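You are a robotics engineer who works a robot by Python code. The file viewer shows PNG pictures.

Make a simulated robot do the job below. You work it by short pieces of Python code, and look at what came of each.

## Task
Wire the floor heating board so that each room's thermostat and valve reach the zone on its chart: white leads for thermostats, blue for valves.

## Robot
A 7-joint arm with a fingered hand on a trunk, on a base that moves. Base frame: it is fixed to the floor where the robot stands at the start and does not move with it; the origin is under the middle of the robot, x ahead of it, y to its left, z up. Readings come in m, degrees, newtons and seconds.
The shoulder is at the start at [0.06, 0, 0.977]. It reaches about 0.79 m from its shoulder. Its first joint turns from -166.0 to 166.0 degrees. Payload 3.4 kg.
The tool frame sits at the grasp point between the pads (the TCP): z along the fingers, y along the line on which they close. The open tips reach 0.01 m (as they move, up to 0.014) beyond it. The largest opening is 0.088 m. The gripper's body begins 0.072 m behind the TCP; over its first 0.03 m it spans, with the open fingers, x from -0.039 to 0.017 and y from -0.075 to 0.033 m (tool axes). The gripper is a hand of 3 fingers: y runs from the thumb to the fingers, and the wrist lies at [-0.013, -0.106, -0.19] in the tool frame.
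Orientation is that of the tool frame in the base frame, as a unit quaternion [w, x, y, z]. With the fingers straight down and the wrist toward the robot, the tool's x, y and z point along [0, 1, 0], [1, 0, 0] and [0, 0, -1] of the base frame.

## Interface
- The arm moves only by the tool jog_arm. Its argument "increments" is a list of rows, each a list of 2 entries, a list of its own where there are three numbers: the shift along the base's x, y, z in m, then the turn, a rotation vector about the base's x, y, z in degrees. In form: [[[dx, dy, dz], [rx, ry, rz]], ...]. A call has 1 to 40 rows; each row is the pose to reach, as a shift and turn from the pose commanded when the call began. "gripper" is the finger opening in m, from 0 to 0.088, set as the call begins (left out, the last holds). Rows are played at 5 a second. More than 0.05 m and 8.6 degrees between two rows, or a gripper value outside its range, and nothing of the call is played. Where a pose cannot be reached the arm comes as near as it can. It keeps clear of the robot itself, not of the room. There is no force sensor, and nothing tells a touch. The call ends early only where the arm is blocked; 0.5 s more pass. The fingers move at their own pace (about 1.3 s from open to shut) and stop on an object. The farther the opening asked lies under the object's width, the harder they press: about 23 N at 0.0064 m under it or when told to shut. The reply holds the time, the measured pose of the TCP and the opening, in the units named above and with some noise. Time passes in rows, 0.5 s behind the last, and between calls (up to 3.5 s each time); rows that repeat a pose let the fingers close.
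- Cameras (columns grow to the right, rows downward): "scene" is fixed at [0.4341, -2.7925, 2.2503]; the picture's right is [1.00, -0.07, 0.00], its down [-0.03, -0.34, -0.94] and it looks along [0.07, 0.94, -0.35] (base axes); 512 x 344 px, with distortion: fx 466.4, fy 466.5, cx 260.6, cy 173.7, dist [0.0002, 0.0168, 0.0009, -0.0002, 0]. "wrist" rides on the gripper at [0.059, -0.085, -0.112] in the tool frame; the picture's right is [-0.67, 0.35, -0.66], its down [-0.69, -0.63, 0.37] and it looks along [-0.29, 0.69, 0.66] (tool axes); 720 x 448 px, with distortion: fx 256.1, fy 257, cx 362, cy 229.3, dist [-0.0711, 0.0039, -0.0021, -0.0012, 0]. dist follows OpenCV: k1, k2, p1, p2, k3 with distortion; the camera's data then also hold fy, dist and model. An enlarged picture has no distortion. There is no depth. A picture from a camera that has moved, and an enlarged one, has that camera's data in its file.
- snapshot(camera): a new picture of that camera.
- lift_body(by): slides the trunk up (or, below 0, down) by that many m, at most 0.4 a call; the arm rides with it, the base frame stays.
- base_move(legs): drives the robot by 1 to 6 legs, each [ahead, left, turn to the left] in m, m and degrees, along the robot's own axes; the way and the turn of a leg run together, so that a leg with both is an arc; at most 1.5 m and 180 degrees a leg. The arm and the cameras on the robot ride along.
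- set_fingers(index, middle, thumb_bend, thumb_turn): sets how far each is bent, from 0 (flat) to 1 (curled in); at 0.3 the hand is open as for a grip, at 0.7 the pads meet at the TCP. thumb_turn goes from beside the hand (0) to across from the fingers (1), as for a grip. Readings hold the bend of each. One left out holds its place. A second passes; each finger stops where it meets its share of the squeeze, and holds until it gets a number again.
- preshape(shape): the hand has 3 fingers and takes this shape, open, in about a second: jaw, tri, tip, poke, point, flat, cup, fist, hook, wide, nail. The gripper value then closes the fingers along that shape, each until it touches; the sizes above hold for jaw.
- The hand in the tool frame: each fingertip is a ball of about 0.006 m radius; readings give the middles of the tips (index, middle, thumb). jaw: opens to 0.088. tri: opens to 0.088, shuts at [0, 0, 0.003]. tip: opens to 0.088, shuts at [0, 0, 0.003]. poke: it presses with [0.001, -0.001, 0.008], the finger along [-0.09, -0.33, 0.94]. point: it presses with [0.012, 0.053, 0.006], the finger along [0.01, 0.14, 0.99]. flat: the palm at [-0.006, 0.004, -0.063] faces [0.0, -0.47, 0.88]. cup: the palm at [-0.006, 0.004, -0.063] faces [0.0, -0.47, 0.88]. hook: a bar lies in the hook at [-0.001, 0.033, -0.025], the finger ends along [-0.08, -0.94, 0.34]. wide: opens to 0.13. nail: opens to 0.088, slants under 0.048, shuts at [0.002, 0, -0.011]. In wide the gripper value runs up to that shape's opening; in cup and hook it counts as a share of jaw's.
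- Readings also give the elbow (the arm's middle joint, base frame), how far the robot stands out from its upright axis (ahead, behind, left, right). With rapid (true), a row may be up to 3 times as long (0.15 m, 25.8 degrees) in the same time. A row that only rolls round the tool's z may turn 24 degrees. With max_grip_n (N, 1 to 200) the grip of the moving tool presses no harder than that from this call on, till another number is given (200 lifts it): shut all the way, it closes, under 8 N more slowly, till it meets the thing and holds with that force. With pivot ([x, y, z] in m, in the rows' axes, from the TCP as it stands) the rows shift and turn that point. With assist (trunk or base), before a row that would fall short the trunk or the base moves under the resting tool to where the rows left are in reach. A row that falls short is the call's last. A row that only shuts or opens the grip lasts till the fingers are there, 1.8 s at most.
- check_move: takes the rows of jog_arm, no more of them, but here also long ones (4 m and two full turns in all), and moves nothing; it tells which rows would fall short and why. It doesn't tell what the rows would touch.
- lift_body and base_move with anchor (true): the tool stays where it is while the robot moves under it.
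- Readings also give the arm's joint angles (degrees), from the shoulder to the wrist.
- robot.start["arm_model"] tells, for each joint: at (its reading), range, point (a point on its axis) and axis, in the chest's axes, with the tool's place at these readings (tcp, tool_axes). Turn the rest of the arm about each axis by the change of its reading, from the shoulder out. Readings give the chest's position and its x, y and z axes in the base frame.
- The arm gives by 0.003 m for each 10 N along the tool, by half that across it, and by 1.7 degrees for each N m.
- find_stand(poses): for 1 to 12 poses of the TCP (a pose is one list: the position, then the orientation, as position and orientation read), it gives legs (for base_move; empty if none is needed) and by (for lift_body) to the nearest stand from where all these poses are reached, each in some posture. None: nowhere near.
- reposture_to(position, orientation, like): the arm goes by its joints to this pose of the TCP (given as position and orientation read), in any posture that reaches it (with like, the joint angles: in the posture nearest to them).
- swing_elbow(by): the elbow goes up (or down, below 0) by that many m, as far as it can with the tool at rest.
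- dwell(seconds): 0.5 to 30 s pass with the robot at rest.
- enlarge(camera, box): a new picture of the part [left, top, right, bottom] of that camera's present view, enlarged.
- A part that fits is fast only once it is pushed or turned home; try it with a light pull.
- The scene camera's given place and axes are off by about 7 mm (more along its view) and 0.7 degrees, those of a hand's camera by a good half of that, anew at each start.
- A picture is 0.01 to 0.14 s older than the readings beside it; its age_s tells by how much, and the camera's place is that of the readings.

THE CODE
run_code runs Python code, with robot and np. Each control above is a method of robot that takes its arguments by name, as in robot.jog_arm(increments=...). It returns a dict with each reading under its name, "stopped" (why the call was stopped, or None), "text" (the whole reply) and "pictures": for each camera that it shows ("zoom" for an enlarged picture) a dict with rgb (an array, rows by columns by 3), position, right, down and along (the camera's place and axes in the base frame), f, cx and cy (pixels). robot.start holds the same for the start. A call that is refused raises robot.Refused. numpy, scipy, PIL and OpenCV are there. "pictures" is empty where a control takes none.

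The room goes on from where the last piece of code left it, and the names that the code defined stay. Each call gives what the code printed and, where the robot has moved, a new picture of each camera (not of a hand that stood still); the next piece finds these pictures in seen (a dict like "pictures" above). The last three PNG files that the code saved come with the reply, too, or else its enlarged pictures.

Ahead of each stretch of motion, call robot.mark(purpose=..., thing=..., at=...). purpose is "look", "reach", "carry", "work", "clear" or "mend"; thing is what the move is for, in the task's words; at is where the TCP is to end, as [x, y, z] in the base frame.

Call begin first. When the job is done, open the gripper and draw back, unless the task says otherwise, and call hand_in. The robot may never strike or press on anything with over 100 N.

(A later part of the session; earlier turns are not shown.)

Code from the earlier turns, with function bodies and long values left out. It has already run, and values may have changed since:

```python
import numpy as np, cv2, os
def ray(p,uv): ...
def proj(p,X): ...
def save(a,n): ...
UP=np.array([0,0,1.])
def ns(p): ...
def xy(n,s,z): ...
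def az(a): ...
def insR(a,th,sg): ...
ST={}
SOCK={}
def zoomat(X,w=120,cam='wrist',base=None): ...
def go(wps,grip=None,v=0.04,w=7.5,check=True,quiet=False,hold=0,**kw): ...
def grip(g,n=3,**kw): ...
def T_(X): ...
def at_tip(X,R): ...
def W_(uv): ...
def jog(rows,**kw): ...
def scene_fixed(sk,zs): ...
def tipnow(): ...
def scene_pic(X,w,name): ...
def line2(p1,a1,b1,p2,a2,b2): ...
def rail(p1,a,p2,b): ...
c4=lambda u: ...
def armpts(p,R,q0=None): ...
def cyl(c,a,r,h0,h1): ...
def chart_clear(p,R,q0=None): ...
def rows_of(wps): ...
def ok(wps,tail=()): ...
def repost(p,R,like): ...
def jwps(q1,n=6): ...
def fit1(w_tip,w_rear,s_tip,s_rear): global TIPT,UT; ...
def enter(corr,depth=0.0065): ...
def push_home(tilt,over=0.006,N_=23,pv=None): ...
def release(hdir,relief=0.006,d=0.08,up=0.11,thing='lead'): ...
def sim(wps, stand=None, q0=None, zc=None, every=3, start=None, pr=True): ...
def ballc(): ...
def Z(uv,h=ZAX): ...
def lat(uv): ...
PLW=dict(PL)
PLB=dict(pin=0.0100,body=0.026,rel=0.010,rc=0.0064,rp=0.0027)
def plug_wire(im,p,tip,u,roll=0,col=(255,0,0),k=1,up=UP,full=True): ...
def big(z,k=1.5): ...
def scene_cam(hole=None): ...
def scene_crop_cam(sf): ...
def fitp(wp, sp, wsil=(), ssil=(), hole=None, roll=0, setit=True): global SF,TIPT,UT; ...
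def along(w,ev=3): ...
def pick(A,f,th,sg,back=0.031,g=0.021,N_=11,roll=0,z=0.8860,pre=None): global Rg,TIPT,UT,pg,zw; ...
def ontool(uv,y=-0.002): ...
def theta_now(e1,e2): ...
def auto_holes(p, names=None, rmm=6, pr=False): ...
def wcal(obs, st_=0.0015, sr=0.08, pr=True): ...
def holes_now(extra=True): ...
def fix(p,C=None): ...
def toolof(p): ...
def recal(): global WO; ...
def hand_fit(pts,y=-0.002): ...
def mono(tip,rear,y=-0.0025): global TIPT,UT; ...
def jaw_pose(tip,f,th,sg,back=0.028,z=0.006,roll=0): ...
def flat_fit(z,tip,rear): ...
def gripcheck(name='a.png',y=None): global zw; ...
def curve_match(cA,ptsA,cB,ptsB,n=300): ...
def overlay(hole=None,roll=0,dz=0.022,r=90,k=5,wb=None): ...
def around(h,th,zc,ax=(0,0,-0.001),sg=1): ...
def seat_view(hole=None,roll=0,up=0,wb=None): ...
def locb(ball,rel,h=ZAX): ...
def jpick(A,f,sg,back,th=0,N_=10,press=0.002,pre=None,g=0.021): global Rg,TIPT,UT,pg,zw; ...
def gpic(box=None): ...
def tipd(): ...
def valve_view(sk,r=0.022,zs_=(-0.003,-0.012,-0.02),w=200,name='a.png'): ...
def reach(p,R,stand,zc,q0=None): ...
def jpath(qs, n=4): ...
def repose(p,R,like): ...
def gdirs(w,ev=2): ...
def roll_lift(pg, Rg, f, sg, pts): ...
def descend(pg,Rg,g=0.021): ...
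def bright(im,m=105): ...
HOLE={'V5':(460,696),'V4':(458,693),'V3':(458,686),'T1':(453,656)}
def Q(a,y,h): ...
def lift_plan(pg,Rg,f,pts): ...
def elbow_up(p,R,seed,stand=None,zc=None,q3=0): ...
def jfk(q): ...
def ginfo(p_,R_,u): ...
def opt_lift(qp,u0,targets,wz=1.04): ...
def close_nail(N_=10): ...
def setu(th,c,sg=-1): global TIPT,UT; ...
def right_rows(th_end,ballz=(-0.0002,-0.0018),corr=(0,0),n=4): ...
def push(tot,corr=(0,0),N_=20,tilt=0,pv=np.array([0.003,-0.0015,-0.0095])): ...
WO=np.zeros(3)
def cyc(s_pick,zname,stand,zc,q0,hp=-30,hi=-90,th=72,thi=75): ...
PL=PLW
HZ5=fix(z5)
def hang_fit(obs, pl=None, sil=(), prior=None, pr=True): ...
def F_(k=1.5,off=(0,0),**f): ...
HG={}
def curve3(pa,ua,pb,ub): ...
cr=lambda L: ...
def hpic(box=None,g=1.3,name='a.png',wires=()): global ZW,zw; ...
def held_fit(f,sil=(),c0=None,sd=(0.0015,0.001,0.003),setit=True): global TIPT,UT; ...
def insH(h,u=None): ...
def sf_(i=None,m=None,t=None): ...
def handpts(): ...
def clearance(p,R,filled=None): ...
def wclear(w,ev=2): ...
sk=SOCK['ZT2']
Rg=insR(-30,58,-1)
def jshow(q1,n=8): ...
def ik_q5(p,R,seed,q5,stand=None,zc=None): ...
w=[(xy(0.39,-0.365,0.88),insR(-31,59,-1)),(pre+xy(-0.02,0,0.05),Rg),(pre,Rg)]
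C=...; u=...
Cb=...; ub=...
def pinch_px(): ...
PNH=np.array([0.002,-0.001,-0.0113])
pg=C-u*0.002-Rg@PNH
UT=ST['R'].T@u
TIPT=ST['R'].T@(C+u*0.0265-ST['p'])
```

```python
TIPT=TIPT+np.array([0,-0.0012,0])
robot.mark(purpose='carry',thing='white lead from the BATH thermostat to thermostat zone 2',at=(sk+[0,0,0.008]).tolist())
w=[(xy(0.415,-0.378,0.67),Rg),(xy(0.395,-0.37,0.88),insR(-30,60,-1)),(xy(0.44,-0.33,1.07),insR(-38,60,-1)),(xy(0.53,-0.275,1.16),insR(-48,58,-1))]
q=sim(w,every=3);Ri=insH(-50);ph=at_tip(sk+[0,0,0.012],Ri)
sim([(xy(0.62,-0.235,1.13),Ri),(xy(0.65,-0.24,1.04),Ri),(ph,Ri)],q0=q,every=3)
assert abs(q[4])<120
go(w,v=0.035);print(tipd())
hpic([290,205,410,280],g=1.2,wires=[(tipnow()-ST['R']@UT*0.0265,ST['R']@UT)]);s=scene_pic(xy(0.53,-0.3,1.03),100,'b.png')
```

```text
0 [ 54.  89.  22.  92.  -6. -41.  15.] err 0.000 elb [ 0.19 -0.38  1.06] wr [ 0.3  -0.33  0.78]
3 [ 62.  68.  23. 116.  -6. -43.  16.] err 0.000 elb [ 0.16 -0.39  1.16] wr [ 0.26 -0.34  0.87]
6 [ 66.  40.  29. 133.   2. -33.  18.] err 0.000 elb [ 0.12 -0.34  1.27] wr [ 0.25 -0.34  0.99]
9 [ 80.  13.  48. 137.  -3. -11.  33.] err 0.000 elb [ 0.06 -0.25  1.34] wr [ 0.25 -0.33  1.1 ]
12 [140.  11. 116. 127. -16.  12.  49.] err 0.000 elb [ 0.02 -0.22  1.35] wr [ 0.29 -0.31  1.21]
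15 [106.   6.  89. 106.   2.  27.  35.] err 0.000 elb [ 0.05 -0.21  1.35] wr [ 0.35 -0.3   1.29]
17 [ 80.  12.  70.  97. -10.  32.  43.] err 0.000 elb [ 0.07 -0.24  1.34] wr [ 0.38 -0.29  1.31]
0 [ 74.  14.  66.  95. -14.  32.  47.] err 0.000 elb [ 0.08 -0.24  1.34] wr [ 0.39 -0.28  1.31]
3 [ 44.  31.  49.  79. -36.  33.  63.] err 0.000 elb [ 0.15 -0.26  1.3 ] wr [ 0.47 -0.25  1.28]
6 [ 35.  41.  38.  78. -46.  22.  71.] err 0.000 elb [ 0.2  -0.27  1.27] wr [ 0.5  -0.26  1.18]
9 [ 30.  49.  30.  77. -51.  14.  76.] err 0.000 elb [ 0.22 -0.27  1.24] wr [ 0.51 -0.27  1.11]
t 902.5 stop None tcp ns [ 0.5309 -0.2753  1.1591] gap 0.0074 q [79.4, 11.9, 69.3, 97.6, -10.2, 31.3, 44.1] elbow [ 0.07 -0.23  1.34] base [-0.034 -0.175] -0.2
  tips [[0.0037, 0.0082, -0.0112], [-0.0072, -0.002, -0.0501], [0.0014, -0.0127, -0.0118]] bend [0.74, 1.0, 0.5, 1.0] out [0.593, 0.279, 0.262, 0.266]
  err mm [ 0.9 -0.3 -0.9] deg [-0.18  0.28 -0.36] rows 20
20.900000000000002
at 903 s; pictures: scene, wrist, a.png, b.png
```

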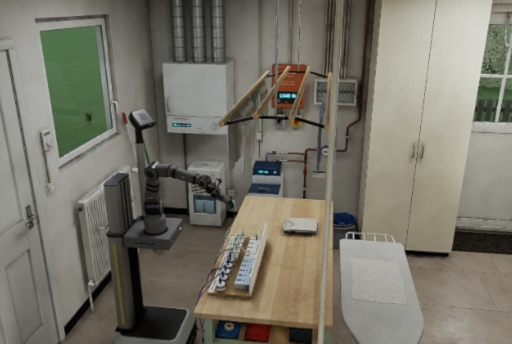

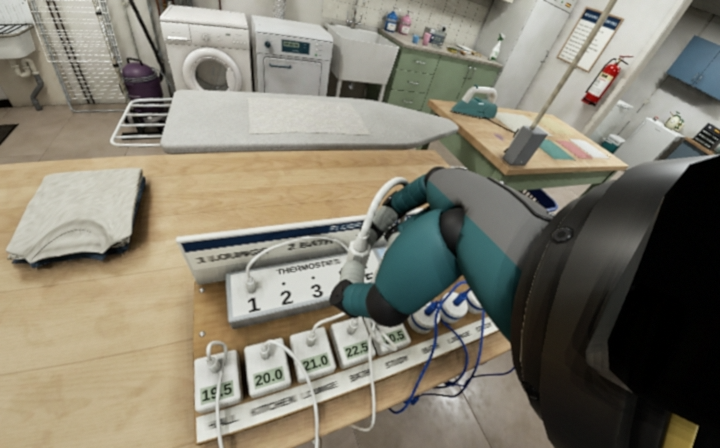

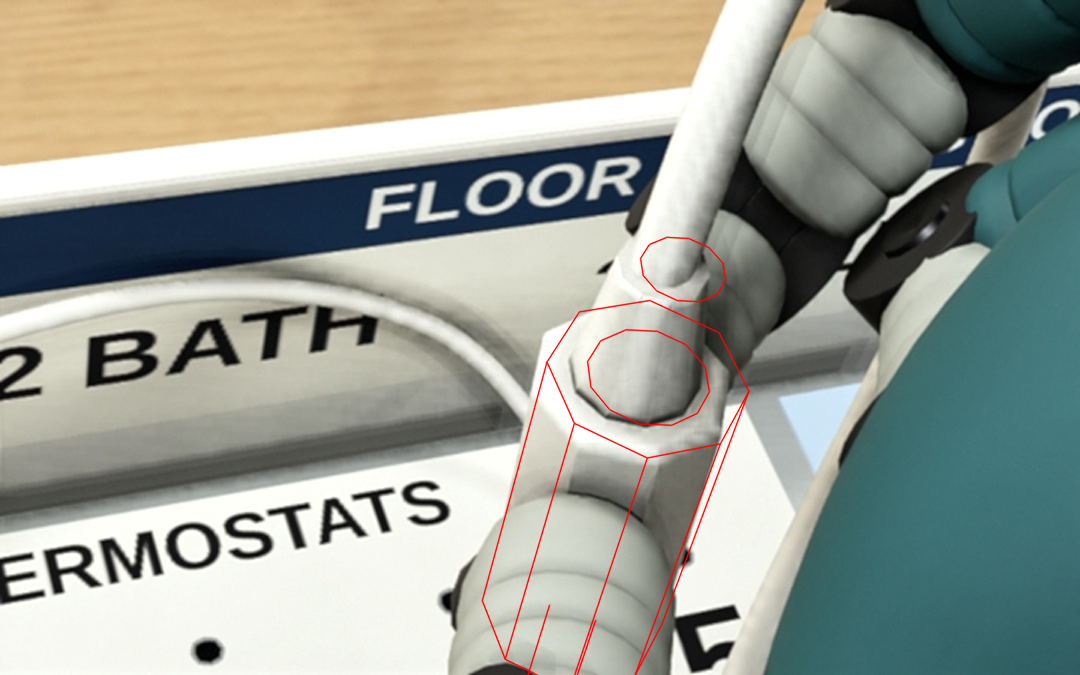

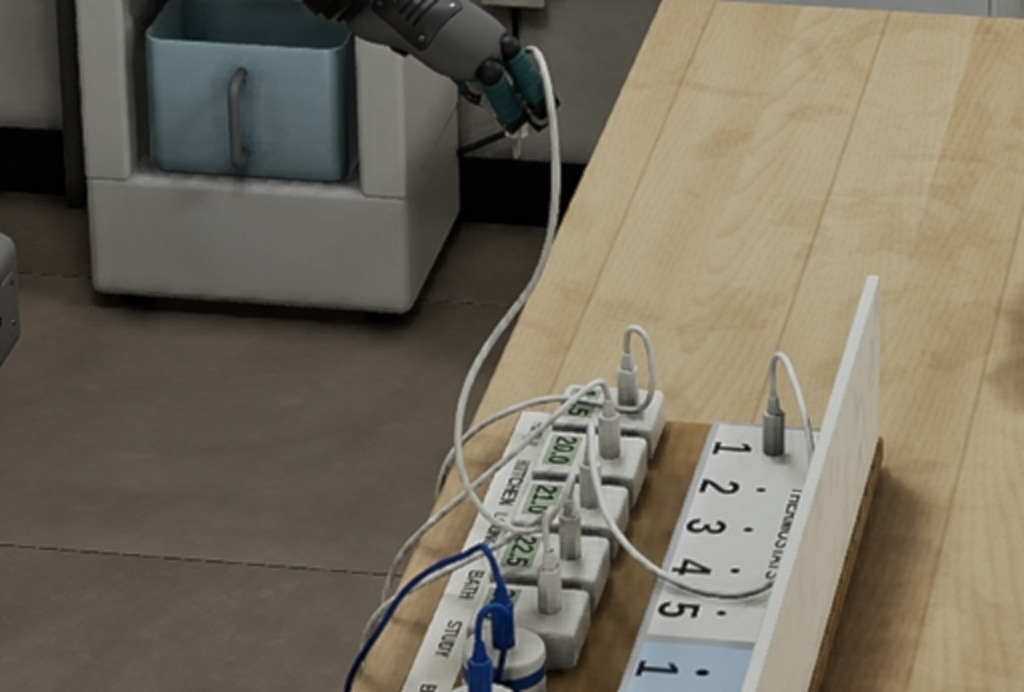

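```python
TIPT=TIPT+np.array([0.0005,0,0.0003])
Ri=insH(-28);ph=at_tip(sk+[0,0,0.012],Ri);print(clearance(ph,Ri),clearance(ph-[0,0,0.027],Ri))
w=[(xy(0.61,-0.25,1.11),insH(-35)),(ph+xy(-0.008,0,0.05),Ri),(ph,Ri)]
sim(w,every=3);go(w,v=0.03);print(tipd())
recal();overlay(wb=[290,205,410,280]);s=scene_pic(xy(0.60,-0.3,0.97),70,'c.png')
```

```text
{'ring': ('T2', 47), 'drum': ('T2', 101), 'cam': ('T1', 114), 'body': ('T2', 35), 'fing': ('ZT1', 18), 'brk': ('T2', 111)} {'ring': ('T2', 22), 'drum': ('T2', 76), 'cam': ('T1', 89), 'body': ('T2', 9), 'fing': ('floor', 9), 'brk': ('T2', 86)}
0 [ 72.  13.  64.  96. -16.  31.  51.] err 0.000 elb [ 0.08 -0.24  1.34] wr [ 0.39 -0.28  1.31]
3 [ 33.  27.  36.  85. -52.  33.  94.] err 0.000 elb [ 0.16 -0.24  1.31] wr [ 0.46 -0.22  1.25]
6 [ 19.  42.  22.  79. -69.  30. 118.] err 0.000 elb [ 0.22 -0.23  1.26] wr [ 0.51 -0.21  1.15]
8 [ 16.  46.  18.  78. -74.  27. 124.] err 0.000 elb [ 0.23 -0.22  1.25] wr [ 0.51 -0.21  1.11]
t 909.2 stop None tcp ns [ 0.6634 -0.2547  0.9604] gap 0.0075 q [16.1, 45.6, 17.6, 78.6, -74.5, 26.5, 124.8] elbow [ 0.23 -0.22  1.25] base [-0.034 -0.175] -0.2
  tips [[0.0037, 0.0082, -0.0112], [-0.0072, -0.002, -0.0501], [0.0014, -0.0127, -0.0118]] bend [0.74, 1.0, 0.5, 1.0] out [0.712, 0.279, 0.262, 0.266]
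  err mm [ 1.1 -0.3 -0.7] deg [-0.03 -0.27  0.02] rows 11
20.900000000000002
wcal ['ZV3', 'ZV4'] shift [-1.14 -0.22  0.06] sd [0.46 1.35 0.7 ] rot [ 0.    0.01 -0.02] rms mm 0.01
WO [-0.43 -0.55  0.36] 2
sock in wrist pic [501.4061 790.994 ] in scene pic [449.1647 663.6767]
tip-sock [-0.1 -0.6 11.2] u [ 0.0045  0.0002 -1.    ]
at 911 s; pictures: scene, wrist, a.png, b.png, c.png
```

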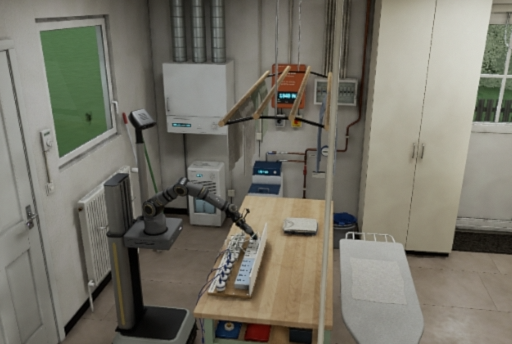

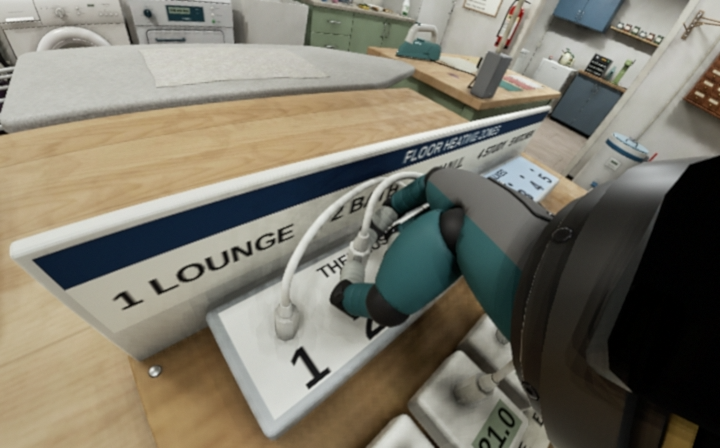

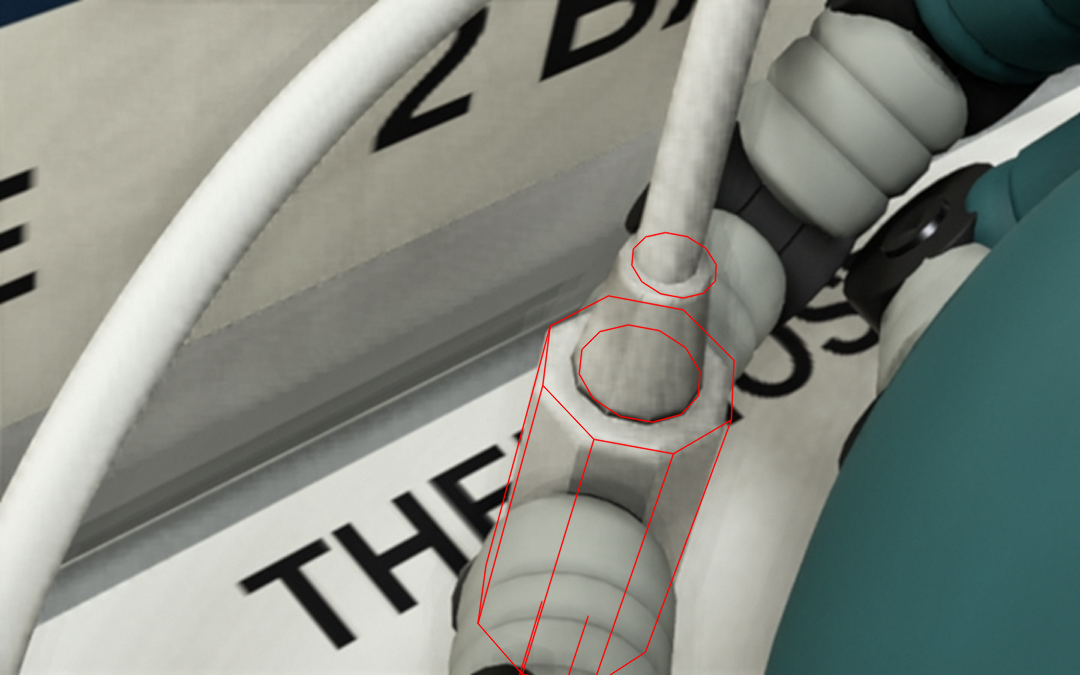

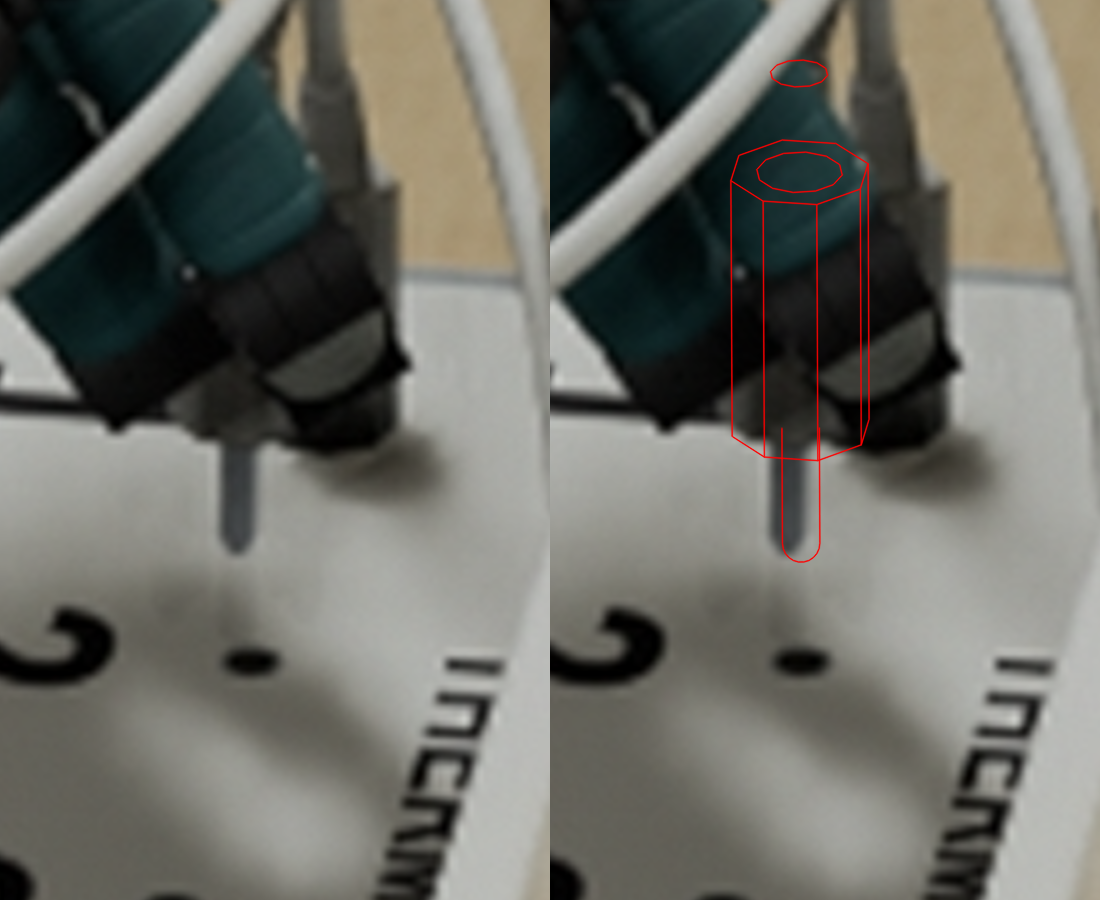

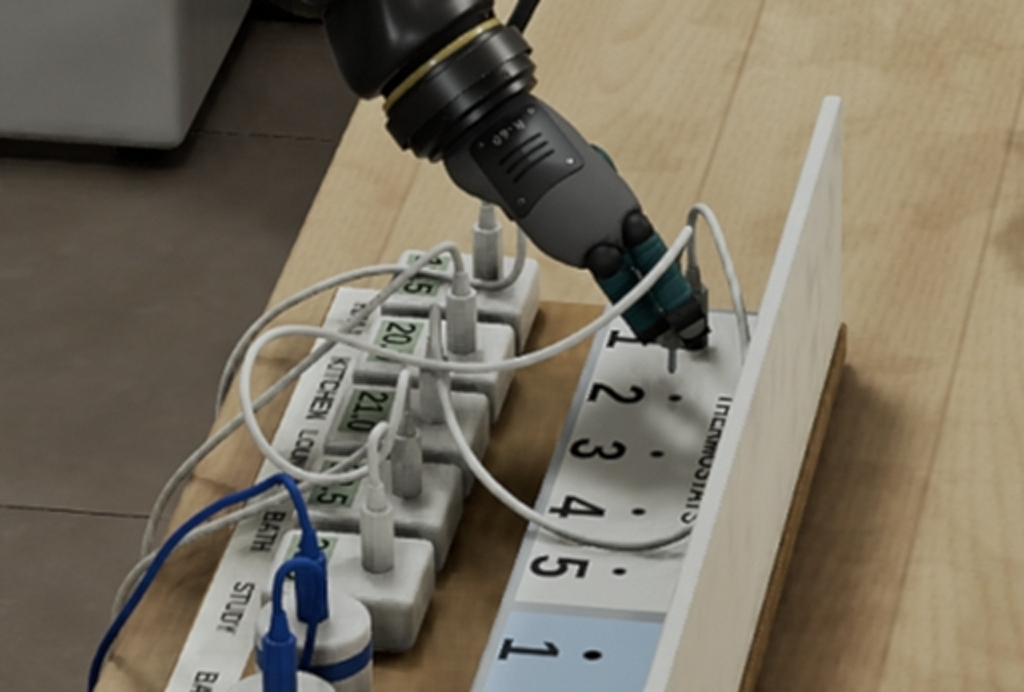

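```python
def lm_view(k,name='c.png',pl=None,w_=96):
    global LZ,PL
    z=zoomat(SOCK[k]+[0,0,0.012],w_,'wrist');LZ=fix(z);old=PL;PL=pl or(PLW if 'T' in k else PLB)
    save(plug_wire(big(z),LZ,SOCK[k]-[0,0,PL['pin']],-UP,k=1.5),name);PL=old
    print('mm per px',np.linalg.norm(SOCK[k]-LZ['position'])/LZ['f']/1.5*1e3)
HOLE['ZT2']=(451,662)
T,u=fitp(dict(rel=(667,262),rear=(637,370)),dict(ball=(437,538),front=(437,412)),wsil=[[(545,340),(500,510),(727,440),(675,580)]],hole=HOLE['ZT2'],setit=False)
lm_view('ZT1')
```

```text
res [ 0.  -0.2  2.3  0.7  1.6 -1.4 -0.3  0.7  1.  -1.8  0.6  2.1 -0.9  0.5]
u ns [-0.0216  0.0112 -0.9997] u tool [-0.5496 -0.0354  0.8346] th 56.6 tip tool [-13.7  -3.4  13.3] tip-sock [-1.4  0.2 11.6] sd [0.22 0.4  0.41]
mm per px 0.06283852727480611
at 914 s; pictures: a.png, b.png, c.png
```

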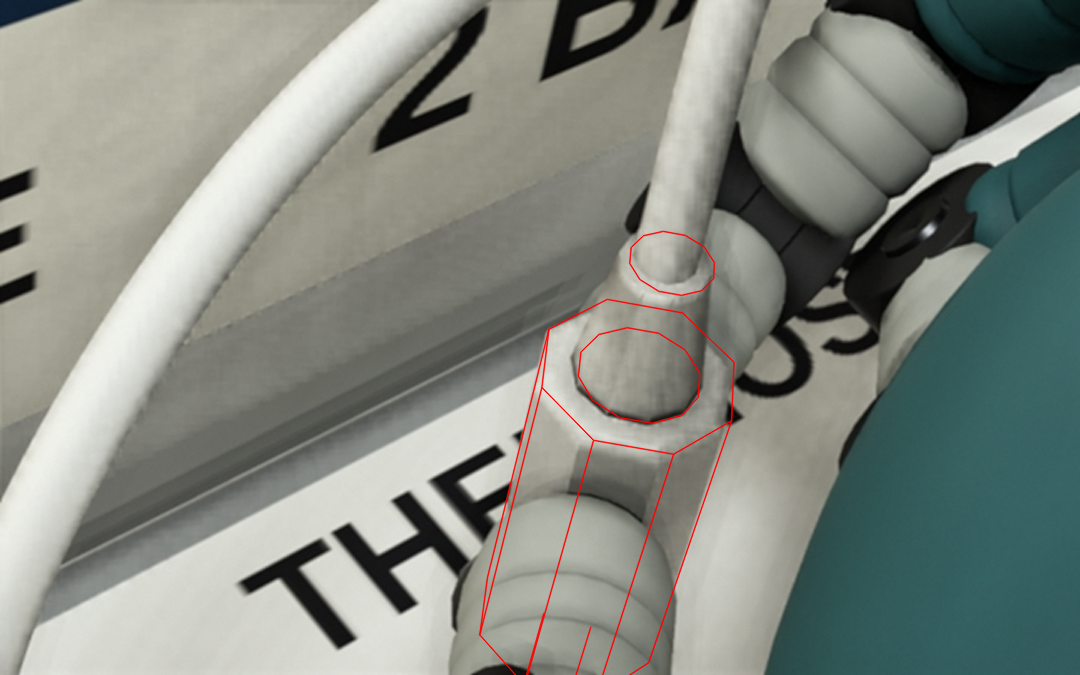

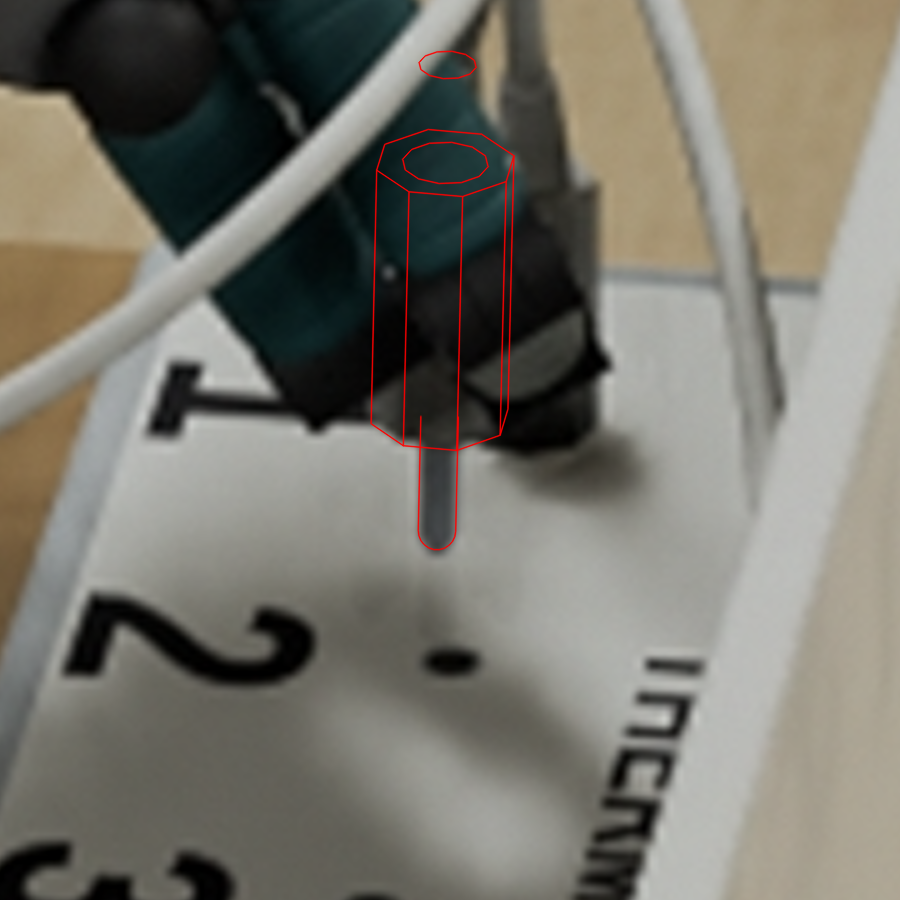

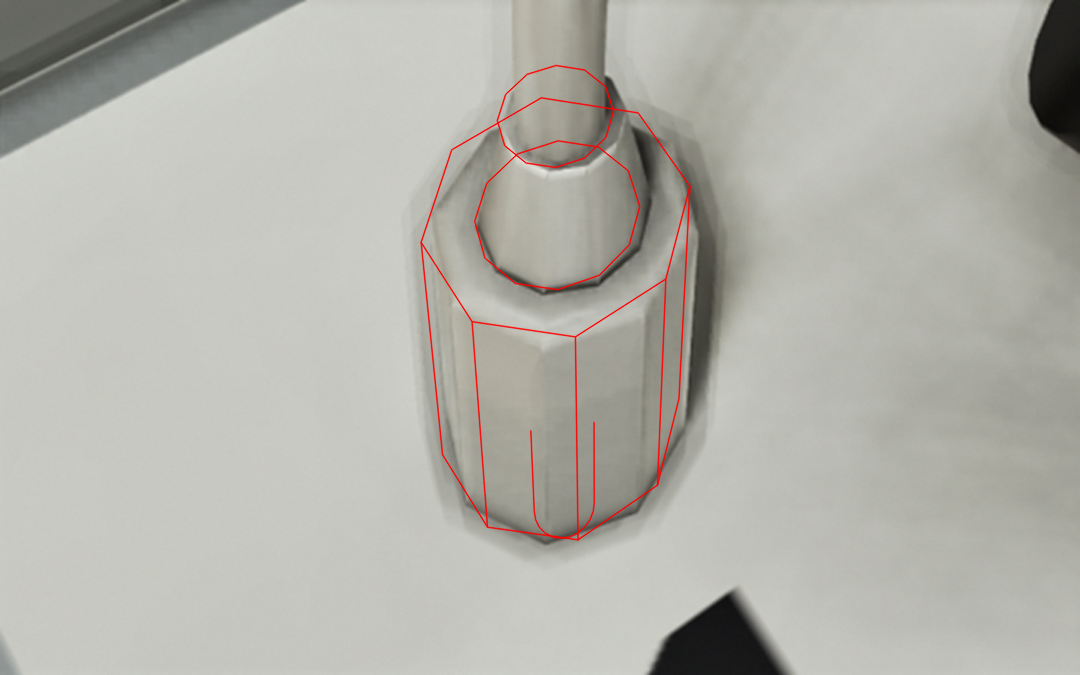

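```python
UT=ST['R'].T@u;TIPT=ST['R'].T@(T-ST['p'])
robot.mark(purpose='work',thing='white plug into thermostat zone 2',at=(sk+[0,0,0.008]).tolist())
e=T-sk;jog([-e*[0.7,0.7,0.35],-e*[1,1,0.7],-e+[0,0,0.0015]])
overlay(HOLE['ZT2'],wb=[290,205,410,280]);lm_view('ZT1')
```

```text
t 915.1 stop None tcp ns [ 0.6621 -0.2541  0.9517] gap 0.0075 q [15.2, 46.8, 16.4, 78.3, -75.9, 25.8, 126.8] elbow [ 0.24 -0.22  1.24] base [-0.034 -0.175] -0.2
  tips [[0.0037, 0.0082, -0.0112], [-0.0072, -0.002, -0.0501], [0.0014, -0.0127, -0.0118]] bend [0.74, 1.0, 0.5, 1.0] out [0.713, 0.279, 0.262, 0.266]
sock in wrist pic [528.5935 726.4267] in scene pic [449.1647 663.6767]
tip-sock [-1.4  1.1  3. ] u [-0.0228  0.0104 -0.9997]
mm per px 0.0584574875702373
at 916 s; pictures: scene, wrist, a.png, b.png, c.png
```

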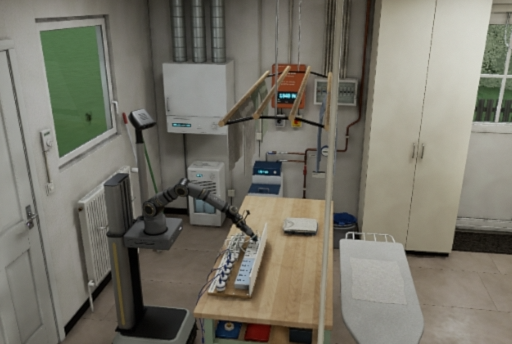

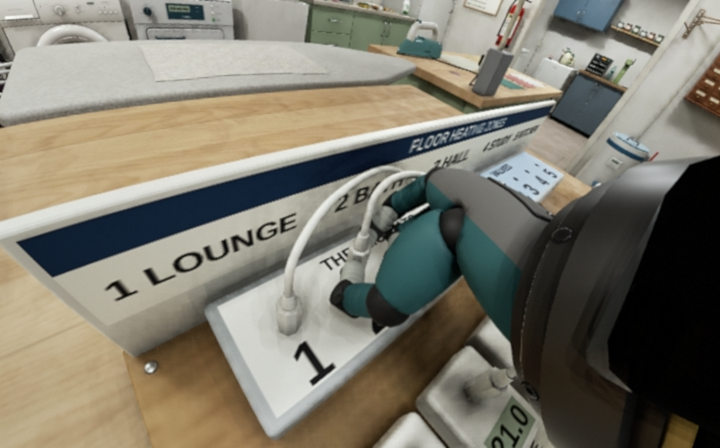

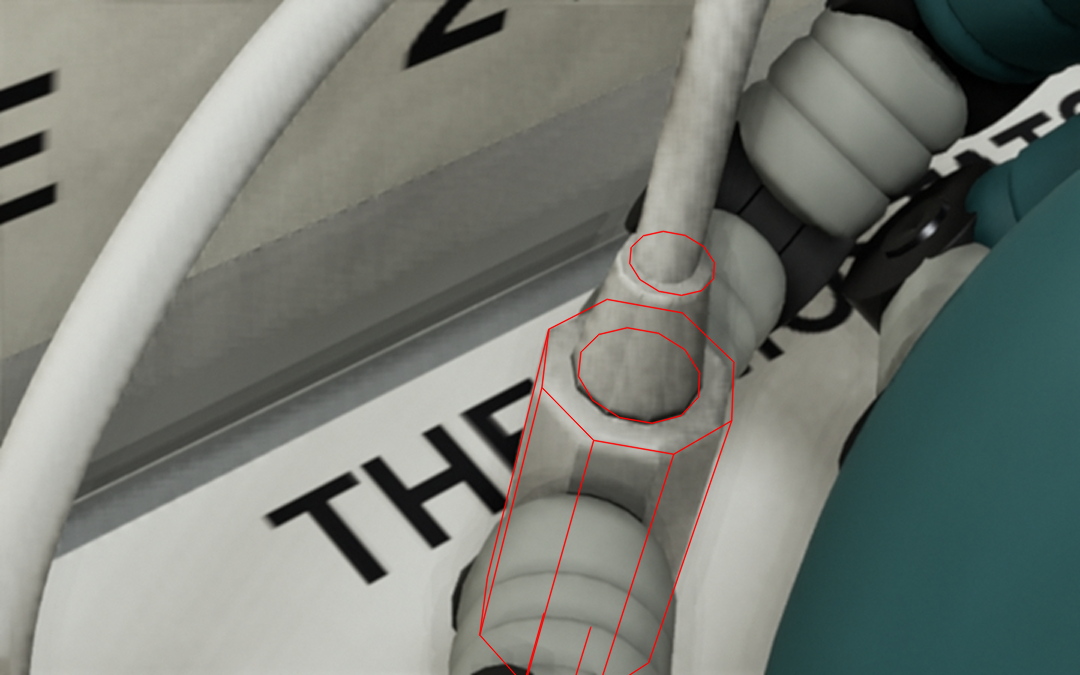

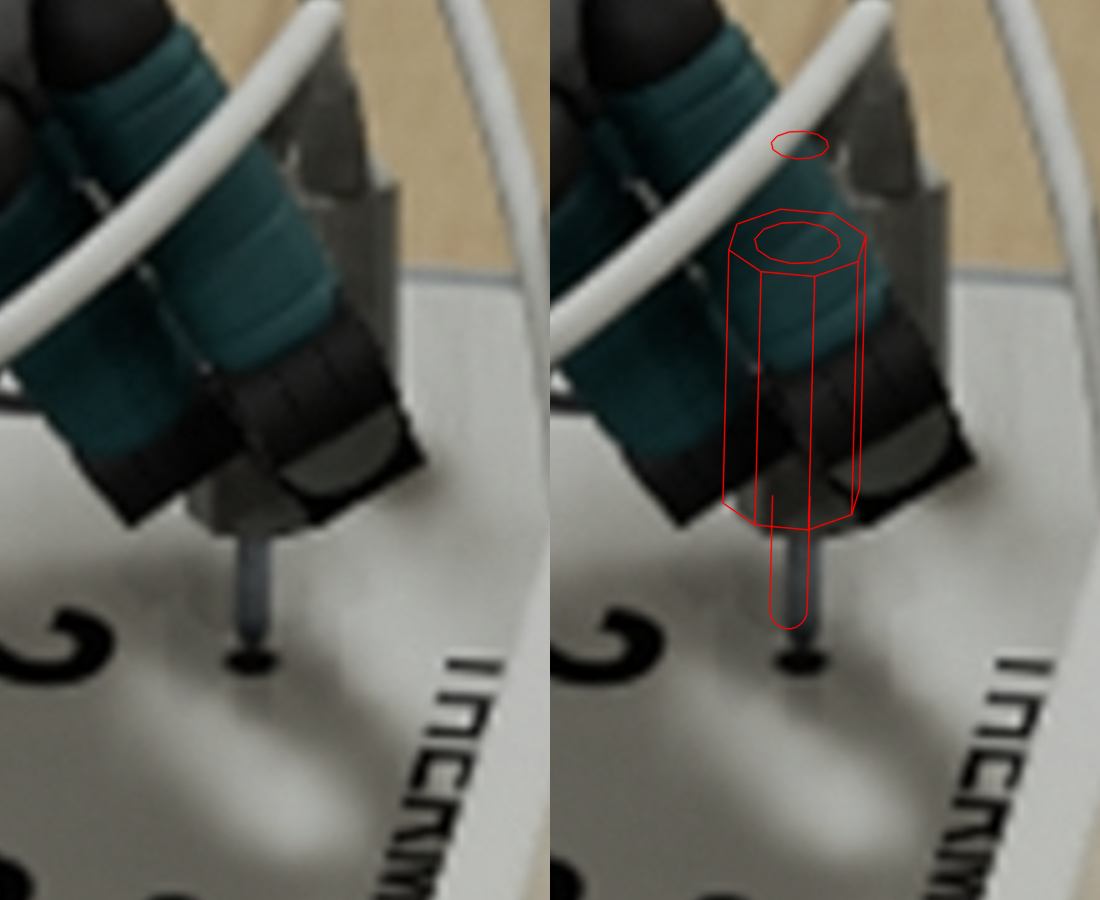

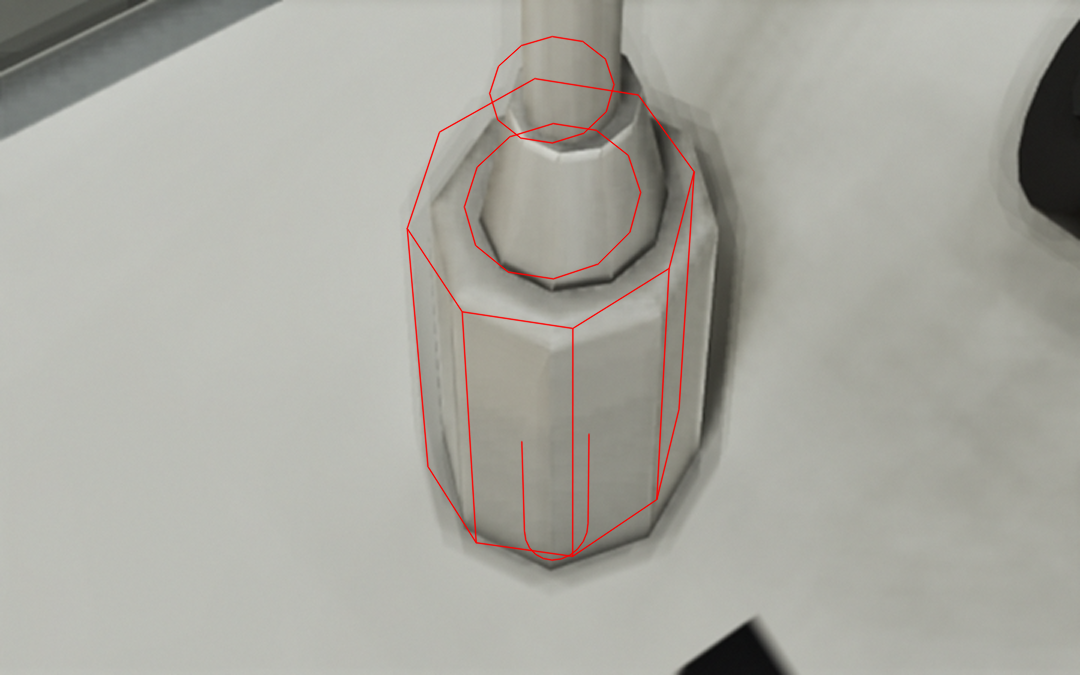

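```python
def lm_cal(k,uv,d=0.026):
    global WO
    o,v=ray(LZ,W_(uv));X=SOCK[k]+[0,0,d];e=X-o;e=e-v*(e@v);WO=WO+e;print('WO +=',(ns(e)*1e3).round(2))
lm_cal('ZT1',(572,211));overlay(HOLE['ZT2'],wb=[290,205,410,280])
T,u=fitp(dict(rel=(667,262),rear=(637,370)),dict(ball=(453,632),front=(453,505)),wsil=[[(545,340),(500,510),(727,440),(675,580)]],hole=HOLE['ZT2'])
e=(T-sk)*[1,1,0]*0.7
if np.linalg.norm(e)<0.001:
    jog([-e+[0,0,-0.001],-e+[0,0,-0.003],-e+[0,0,-0.0055]]);overlay(HOLE['ZT2'],wb=[290,205,410,280])
```

```text
WO += [0.88 0.47 0.27]
sock in wrist pic [540.4143 733.9733] in scene pic [449.1647 663.6767]
tip-sock [-0.5  1.6  3.3] u [-0.0226  0.0105 -0.9997]
res [-0.  -0.1  2.3  0.8  1.6 -1.7 -0.5  0.8  1.4 -1.7  0.6  2.2 -1.1  0.7]
u ns [-0.0309  0.0212 -0.9993] u tool [-0.5512 -0.0488  0.8329] th 56.5 tip tool [-14.4  -2.7  14.6] tip-sock [-0.1  1.   1.8] sd [0.22 0.4  0.41]
t 922.9 stop None tcp ns [ 0.6637 -0.2545  0.947 ] gap 0.0079 q [14.7, 47.2, 15.6, 78.5, -76.8, 25.3, 128.1] elbow [ 0.24 -0.22  1.24] base [-0.034 -0.175] -0.2
  tips [[0.0037, 0.0082, -0.0112], [-0.0072, -0.002, -0.0501], [0.0014, -0.0127, -0.0118]] bend [0.74, 1.0, 0.5, 1.0] out [0.713, 0.279, 0.262, 0.266]
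sock in wrist pic [549.5273 710.5635] in scene pic [449.1647 663.6767]
tip-sock [ 0.6  0.2 -3.2] u [-0.0295  0.0232 -0.9993]
at 923 s; pictures: scene, wrist, a.png, b.png
```

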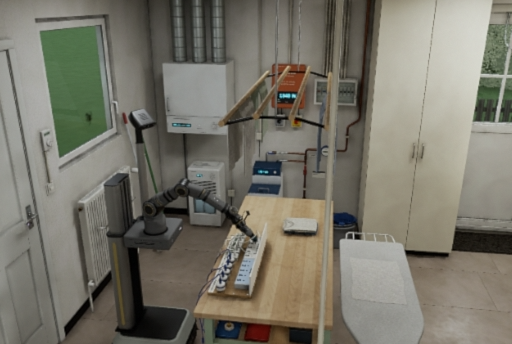

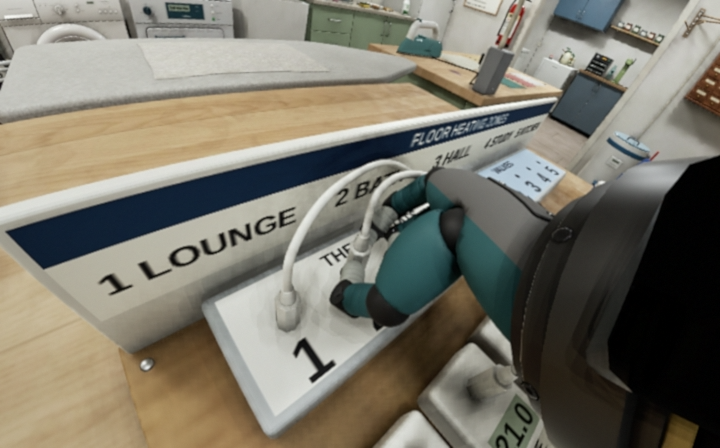

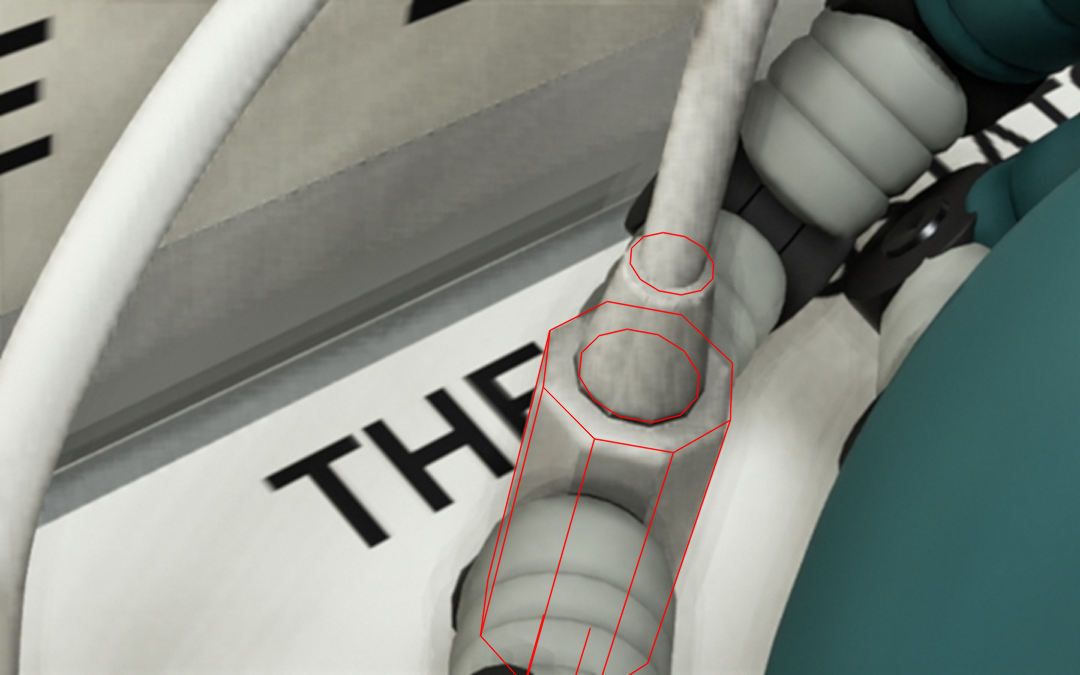

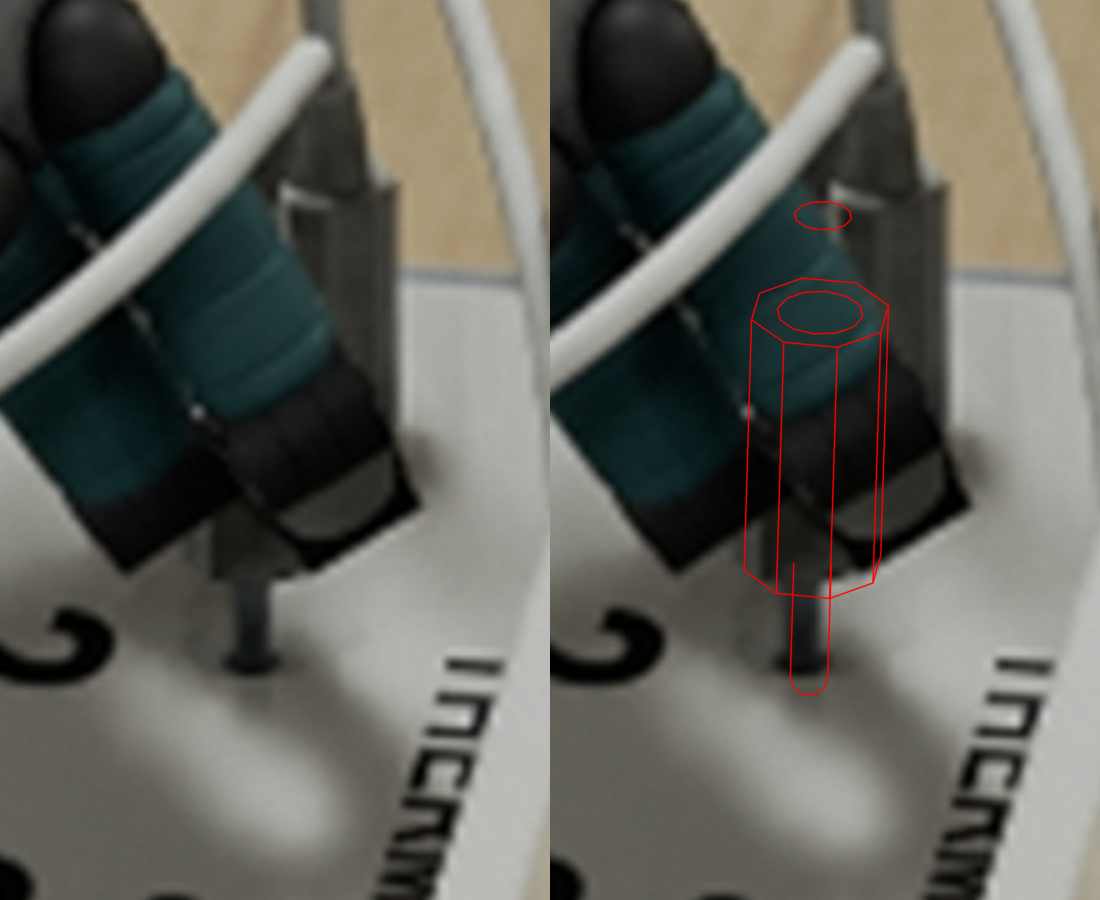

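```python
push(0.0145,(-0.6,0.5),22);seat_view(HOLE['ZT2'],wb=[290,205,410,280]);lm_view('ZT1')
```

```text
t 928.0 stop None tcp ns [ 0.6628 -0.2554  0.9355] gap 0.0068 q [13.5, 48.2, 13.7, 78.8, -79.1, 24.0, 131.4] elbow [ 0.24 -0.22  1.24] base [-0.034 -0.175] -0.2
  tips [[0.003, 0.0073, -0.0105], [-0.0072, -0.002, -0.0501], [0.0039, -0.0116, -0.0118]] bend [0.74, 1.0, 0.5, 1.0] out [0.71, 0.279, 0.262, 0.266]
moved [ -1.   -1.  -11.5]
sock in wrist pic [558.209  619.6521] in scene pic [449.1647 663.6767]
mm per px 0.05265814888220596
at 929 s; pictures: scene, wrist, a.png, b.png, c.png
```

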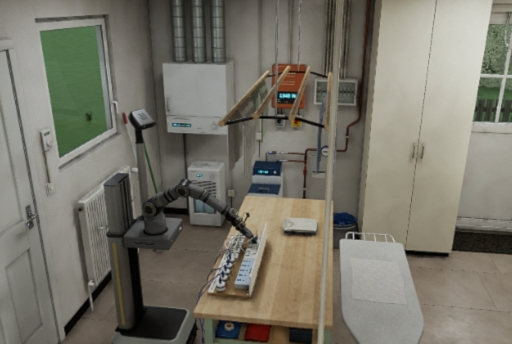

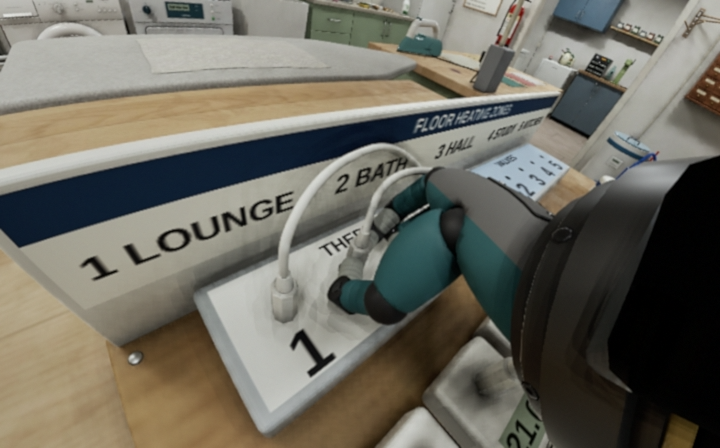

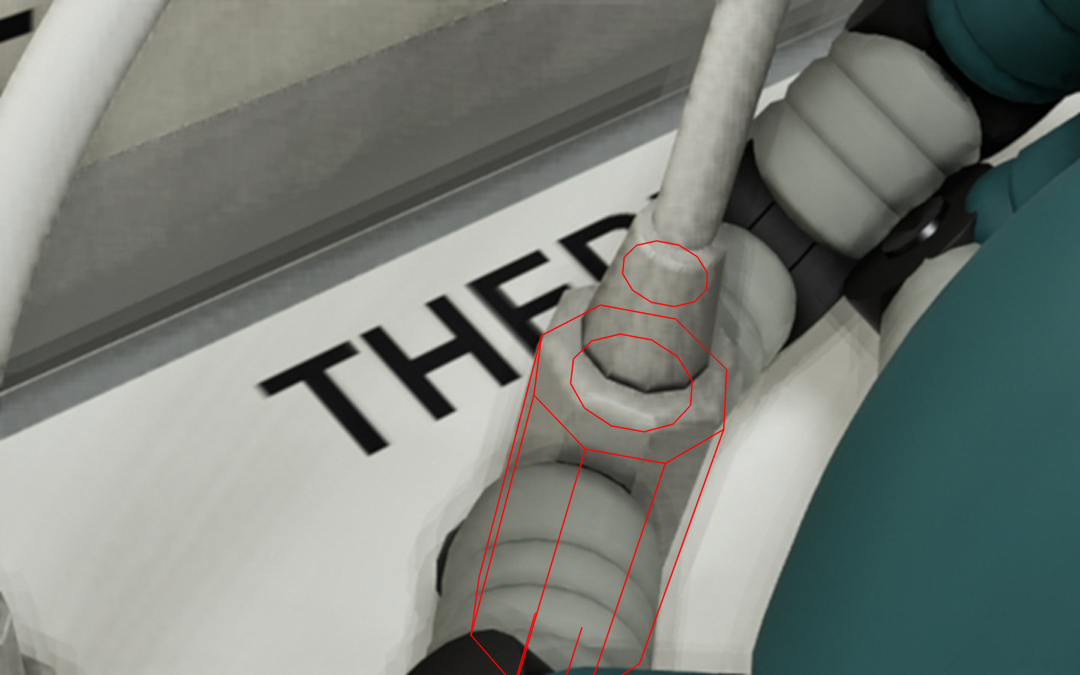

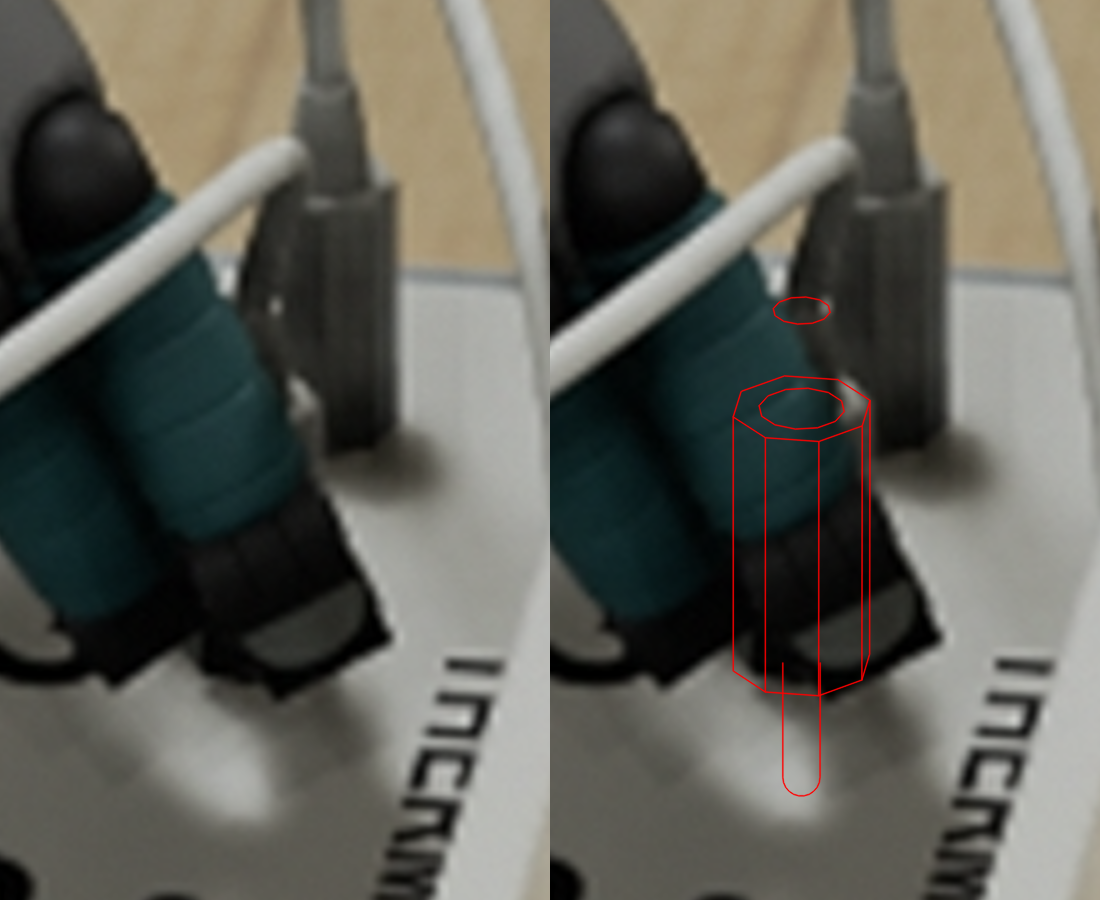

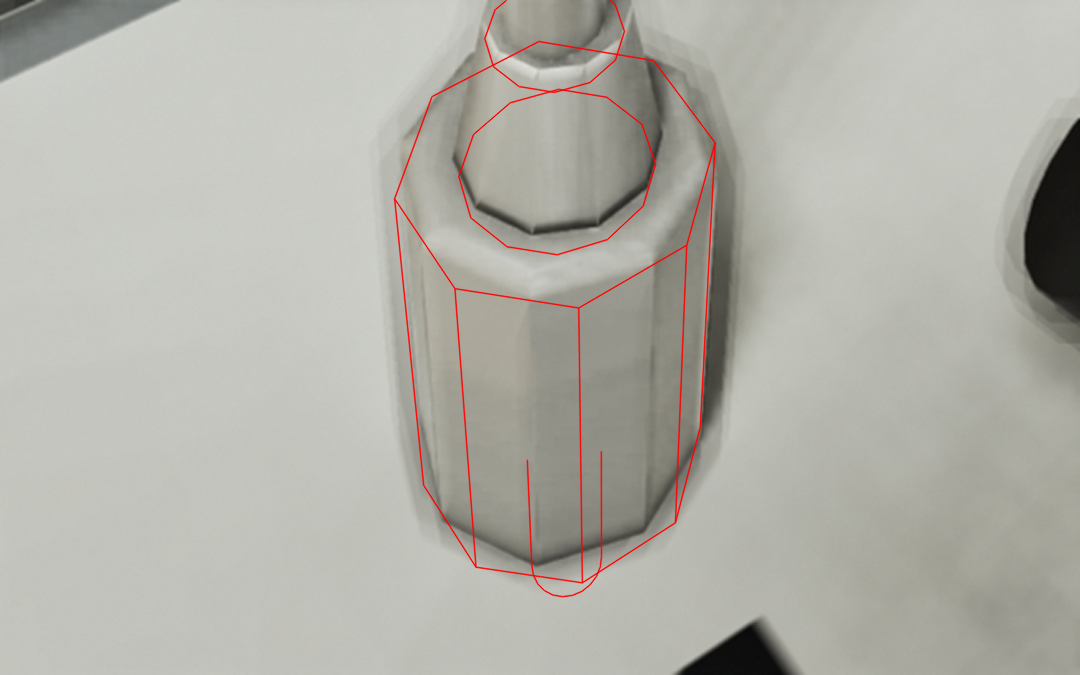

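```python
jog([xy(0,0.0005,-0.0015),xy(0,0.0007,-0.003)])
seat_view(HOLE['ZT2'],wb=[290,205,410,280]);lm_view('ZT1')
```

```text
t 933.4 stop None tcp ns [ 0.663  -0.2551  0.935 ] gap 0.0067 q [13.3, 48.5, 13.4, 78.6, -79.4, 24.0, 131.9] elbow [ 0.24 -0.22  1.24] base [-0.034 -0.175] -0.2
  tips [[0.003, 0.0073, -0.0105], [-0.0072, -0.002, -0.0501], [0.0031, -0.0101, -0.0115]] bend [0.74, 1.0, 0.5, 1.0] out [0.71, 0.279, 0.262, 0.266]
sock in wrist pic [565.7619 615.4852] in scene pic [449.1647 663.6767]
mm per px 0.05295462237114958
at 935 s; pictures: scene, wrist, a.png, b.png, c.png
```

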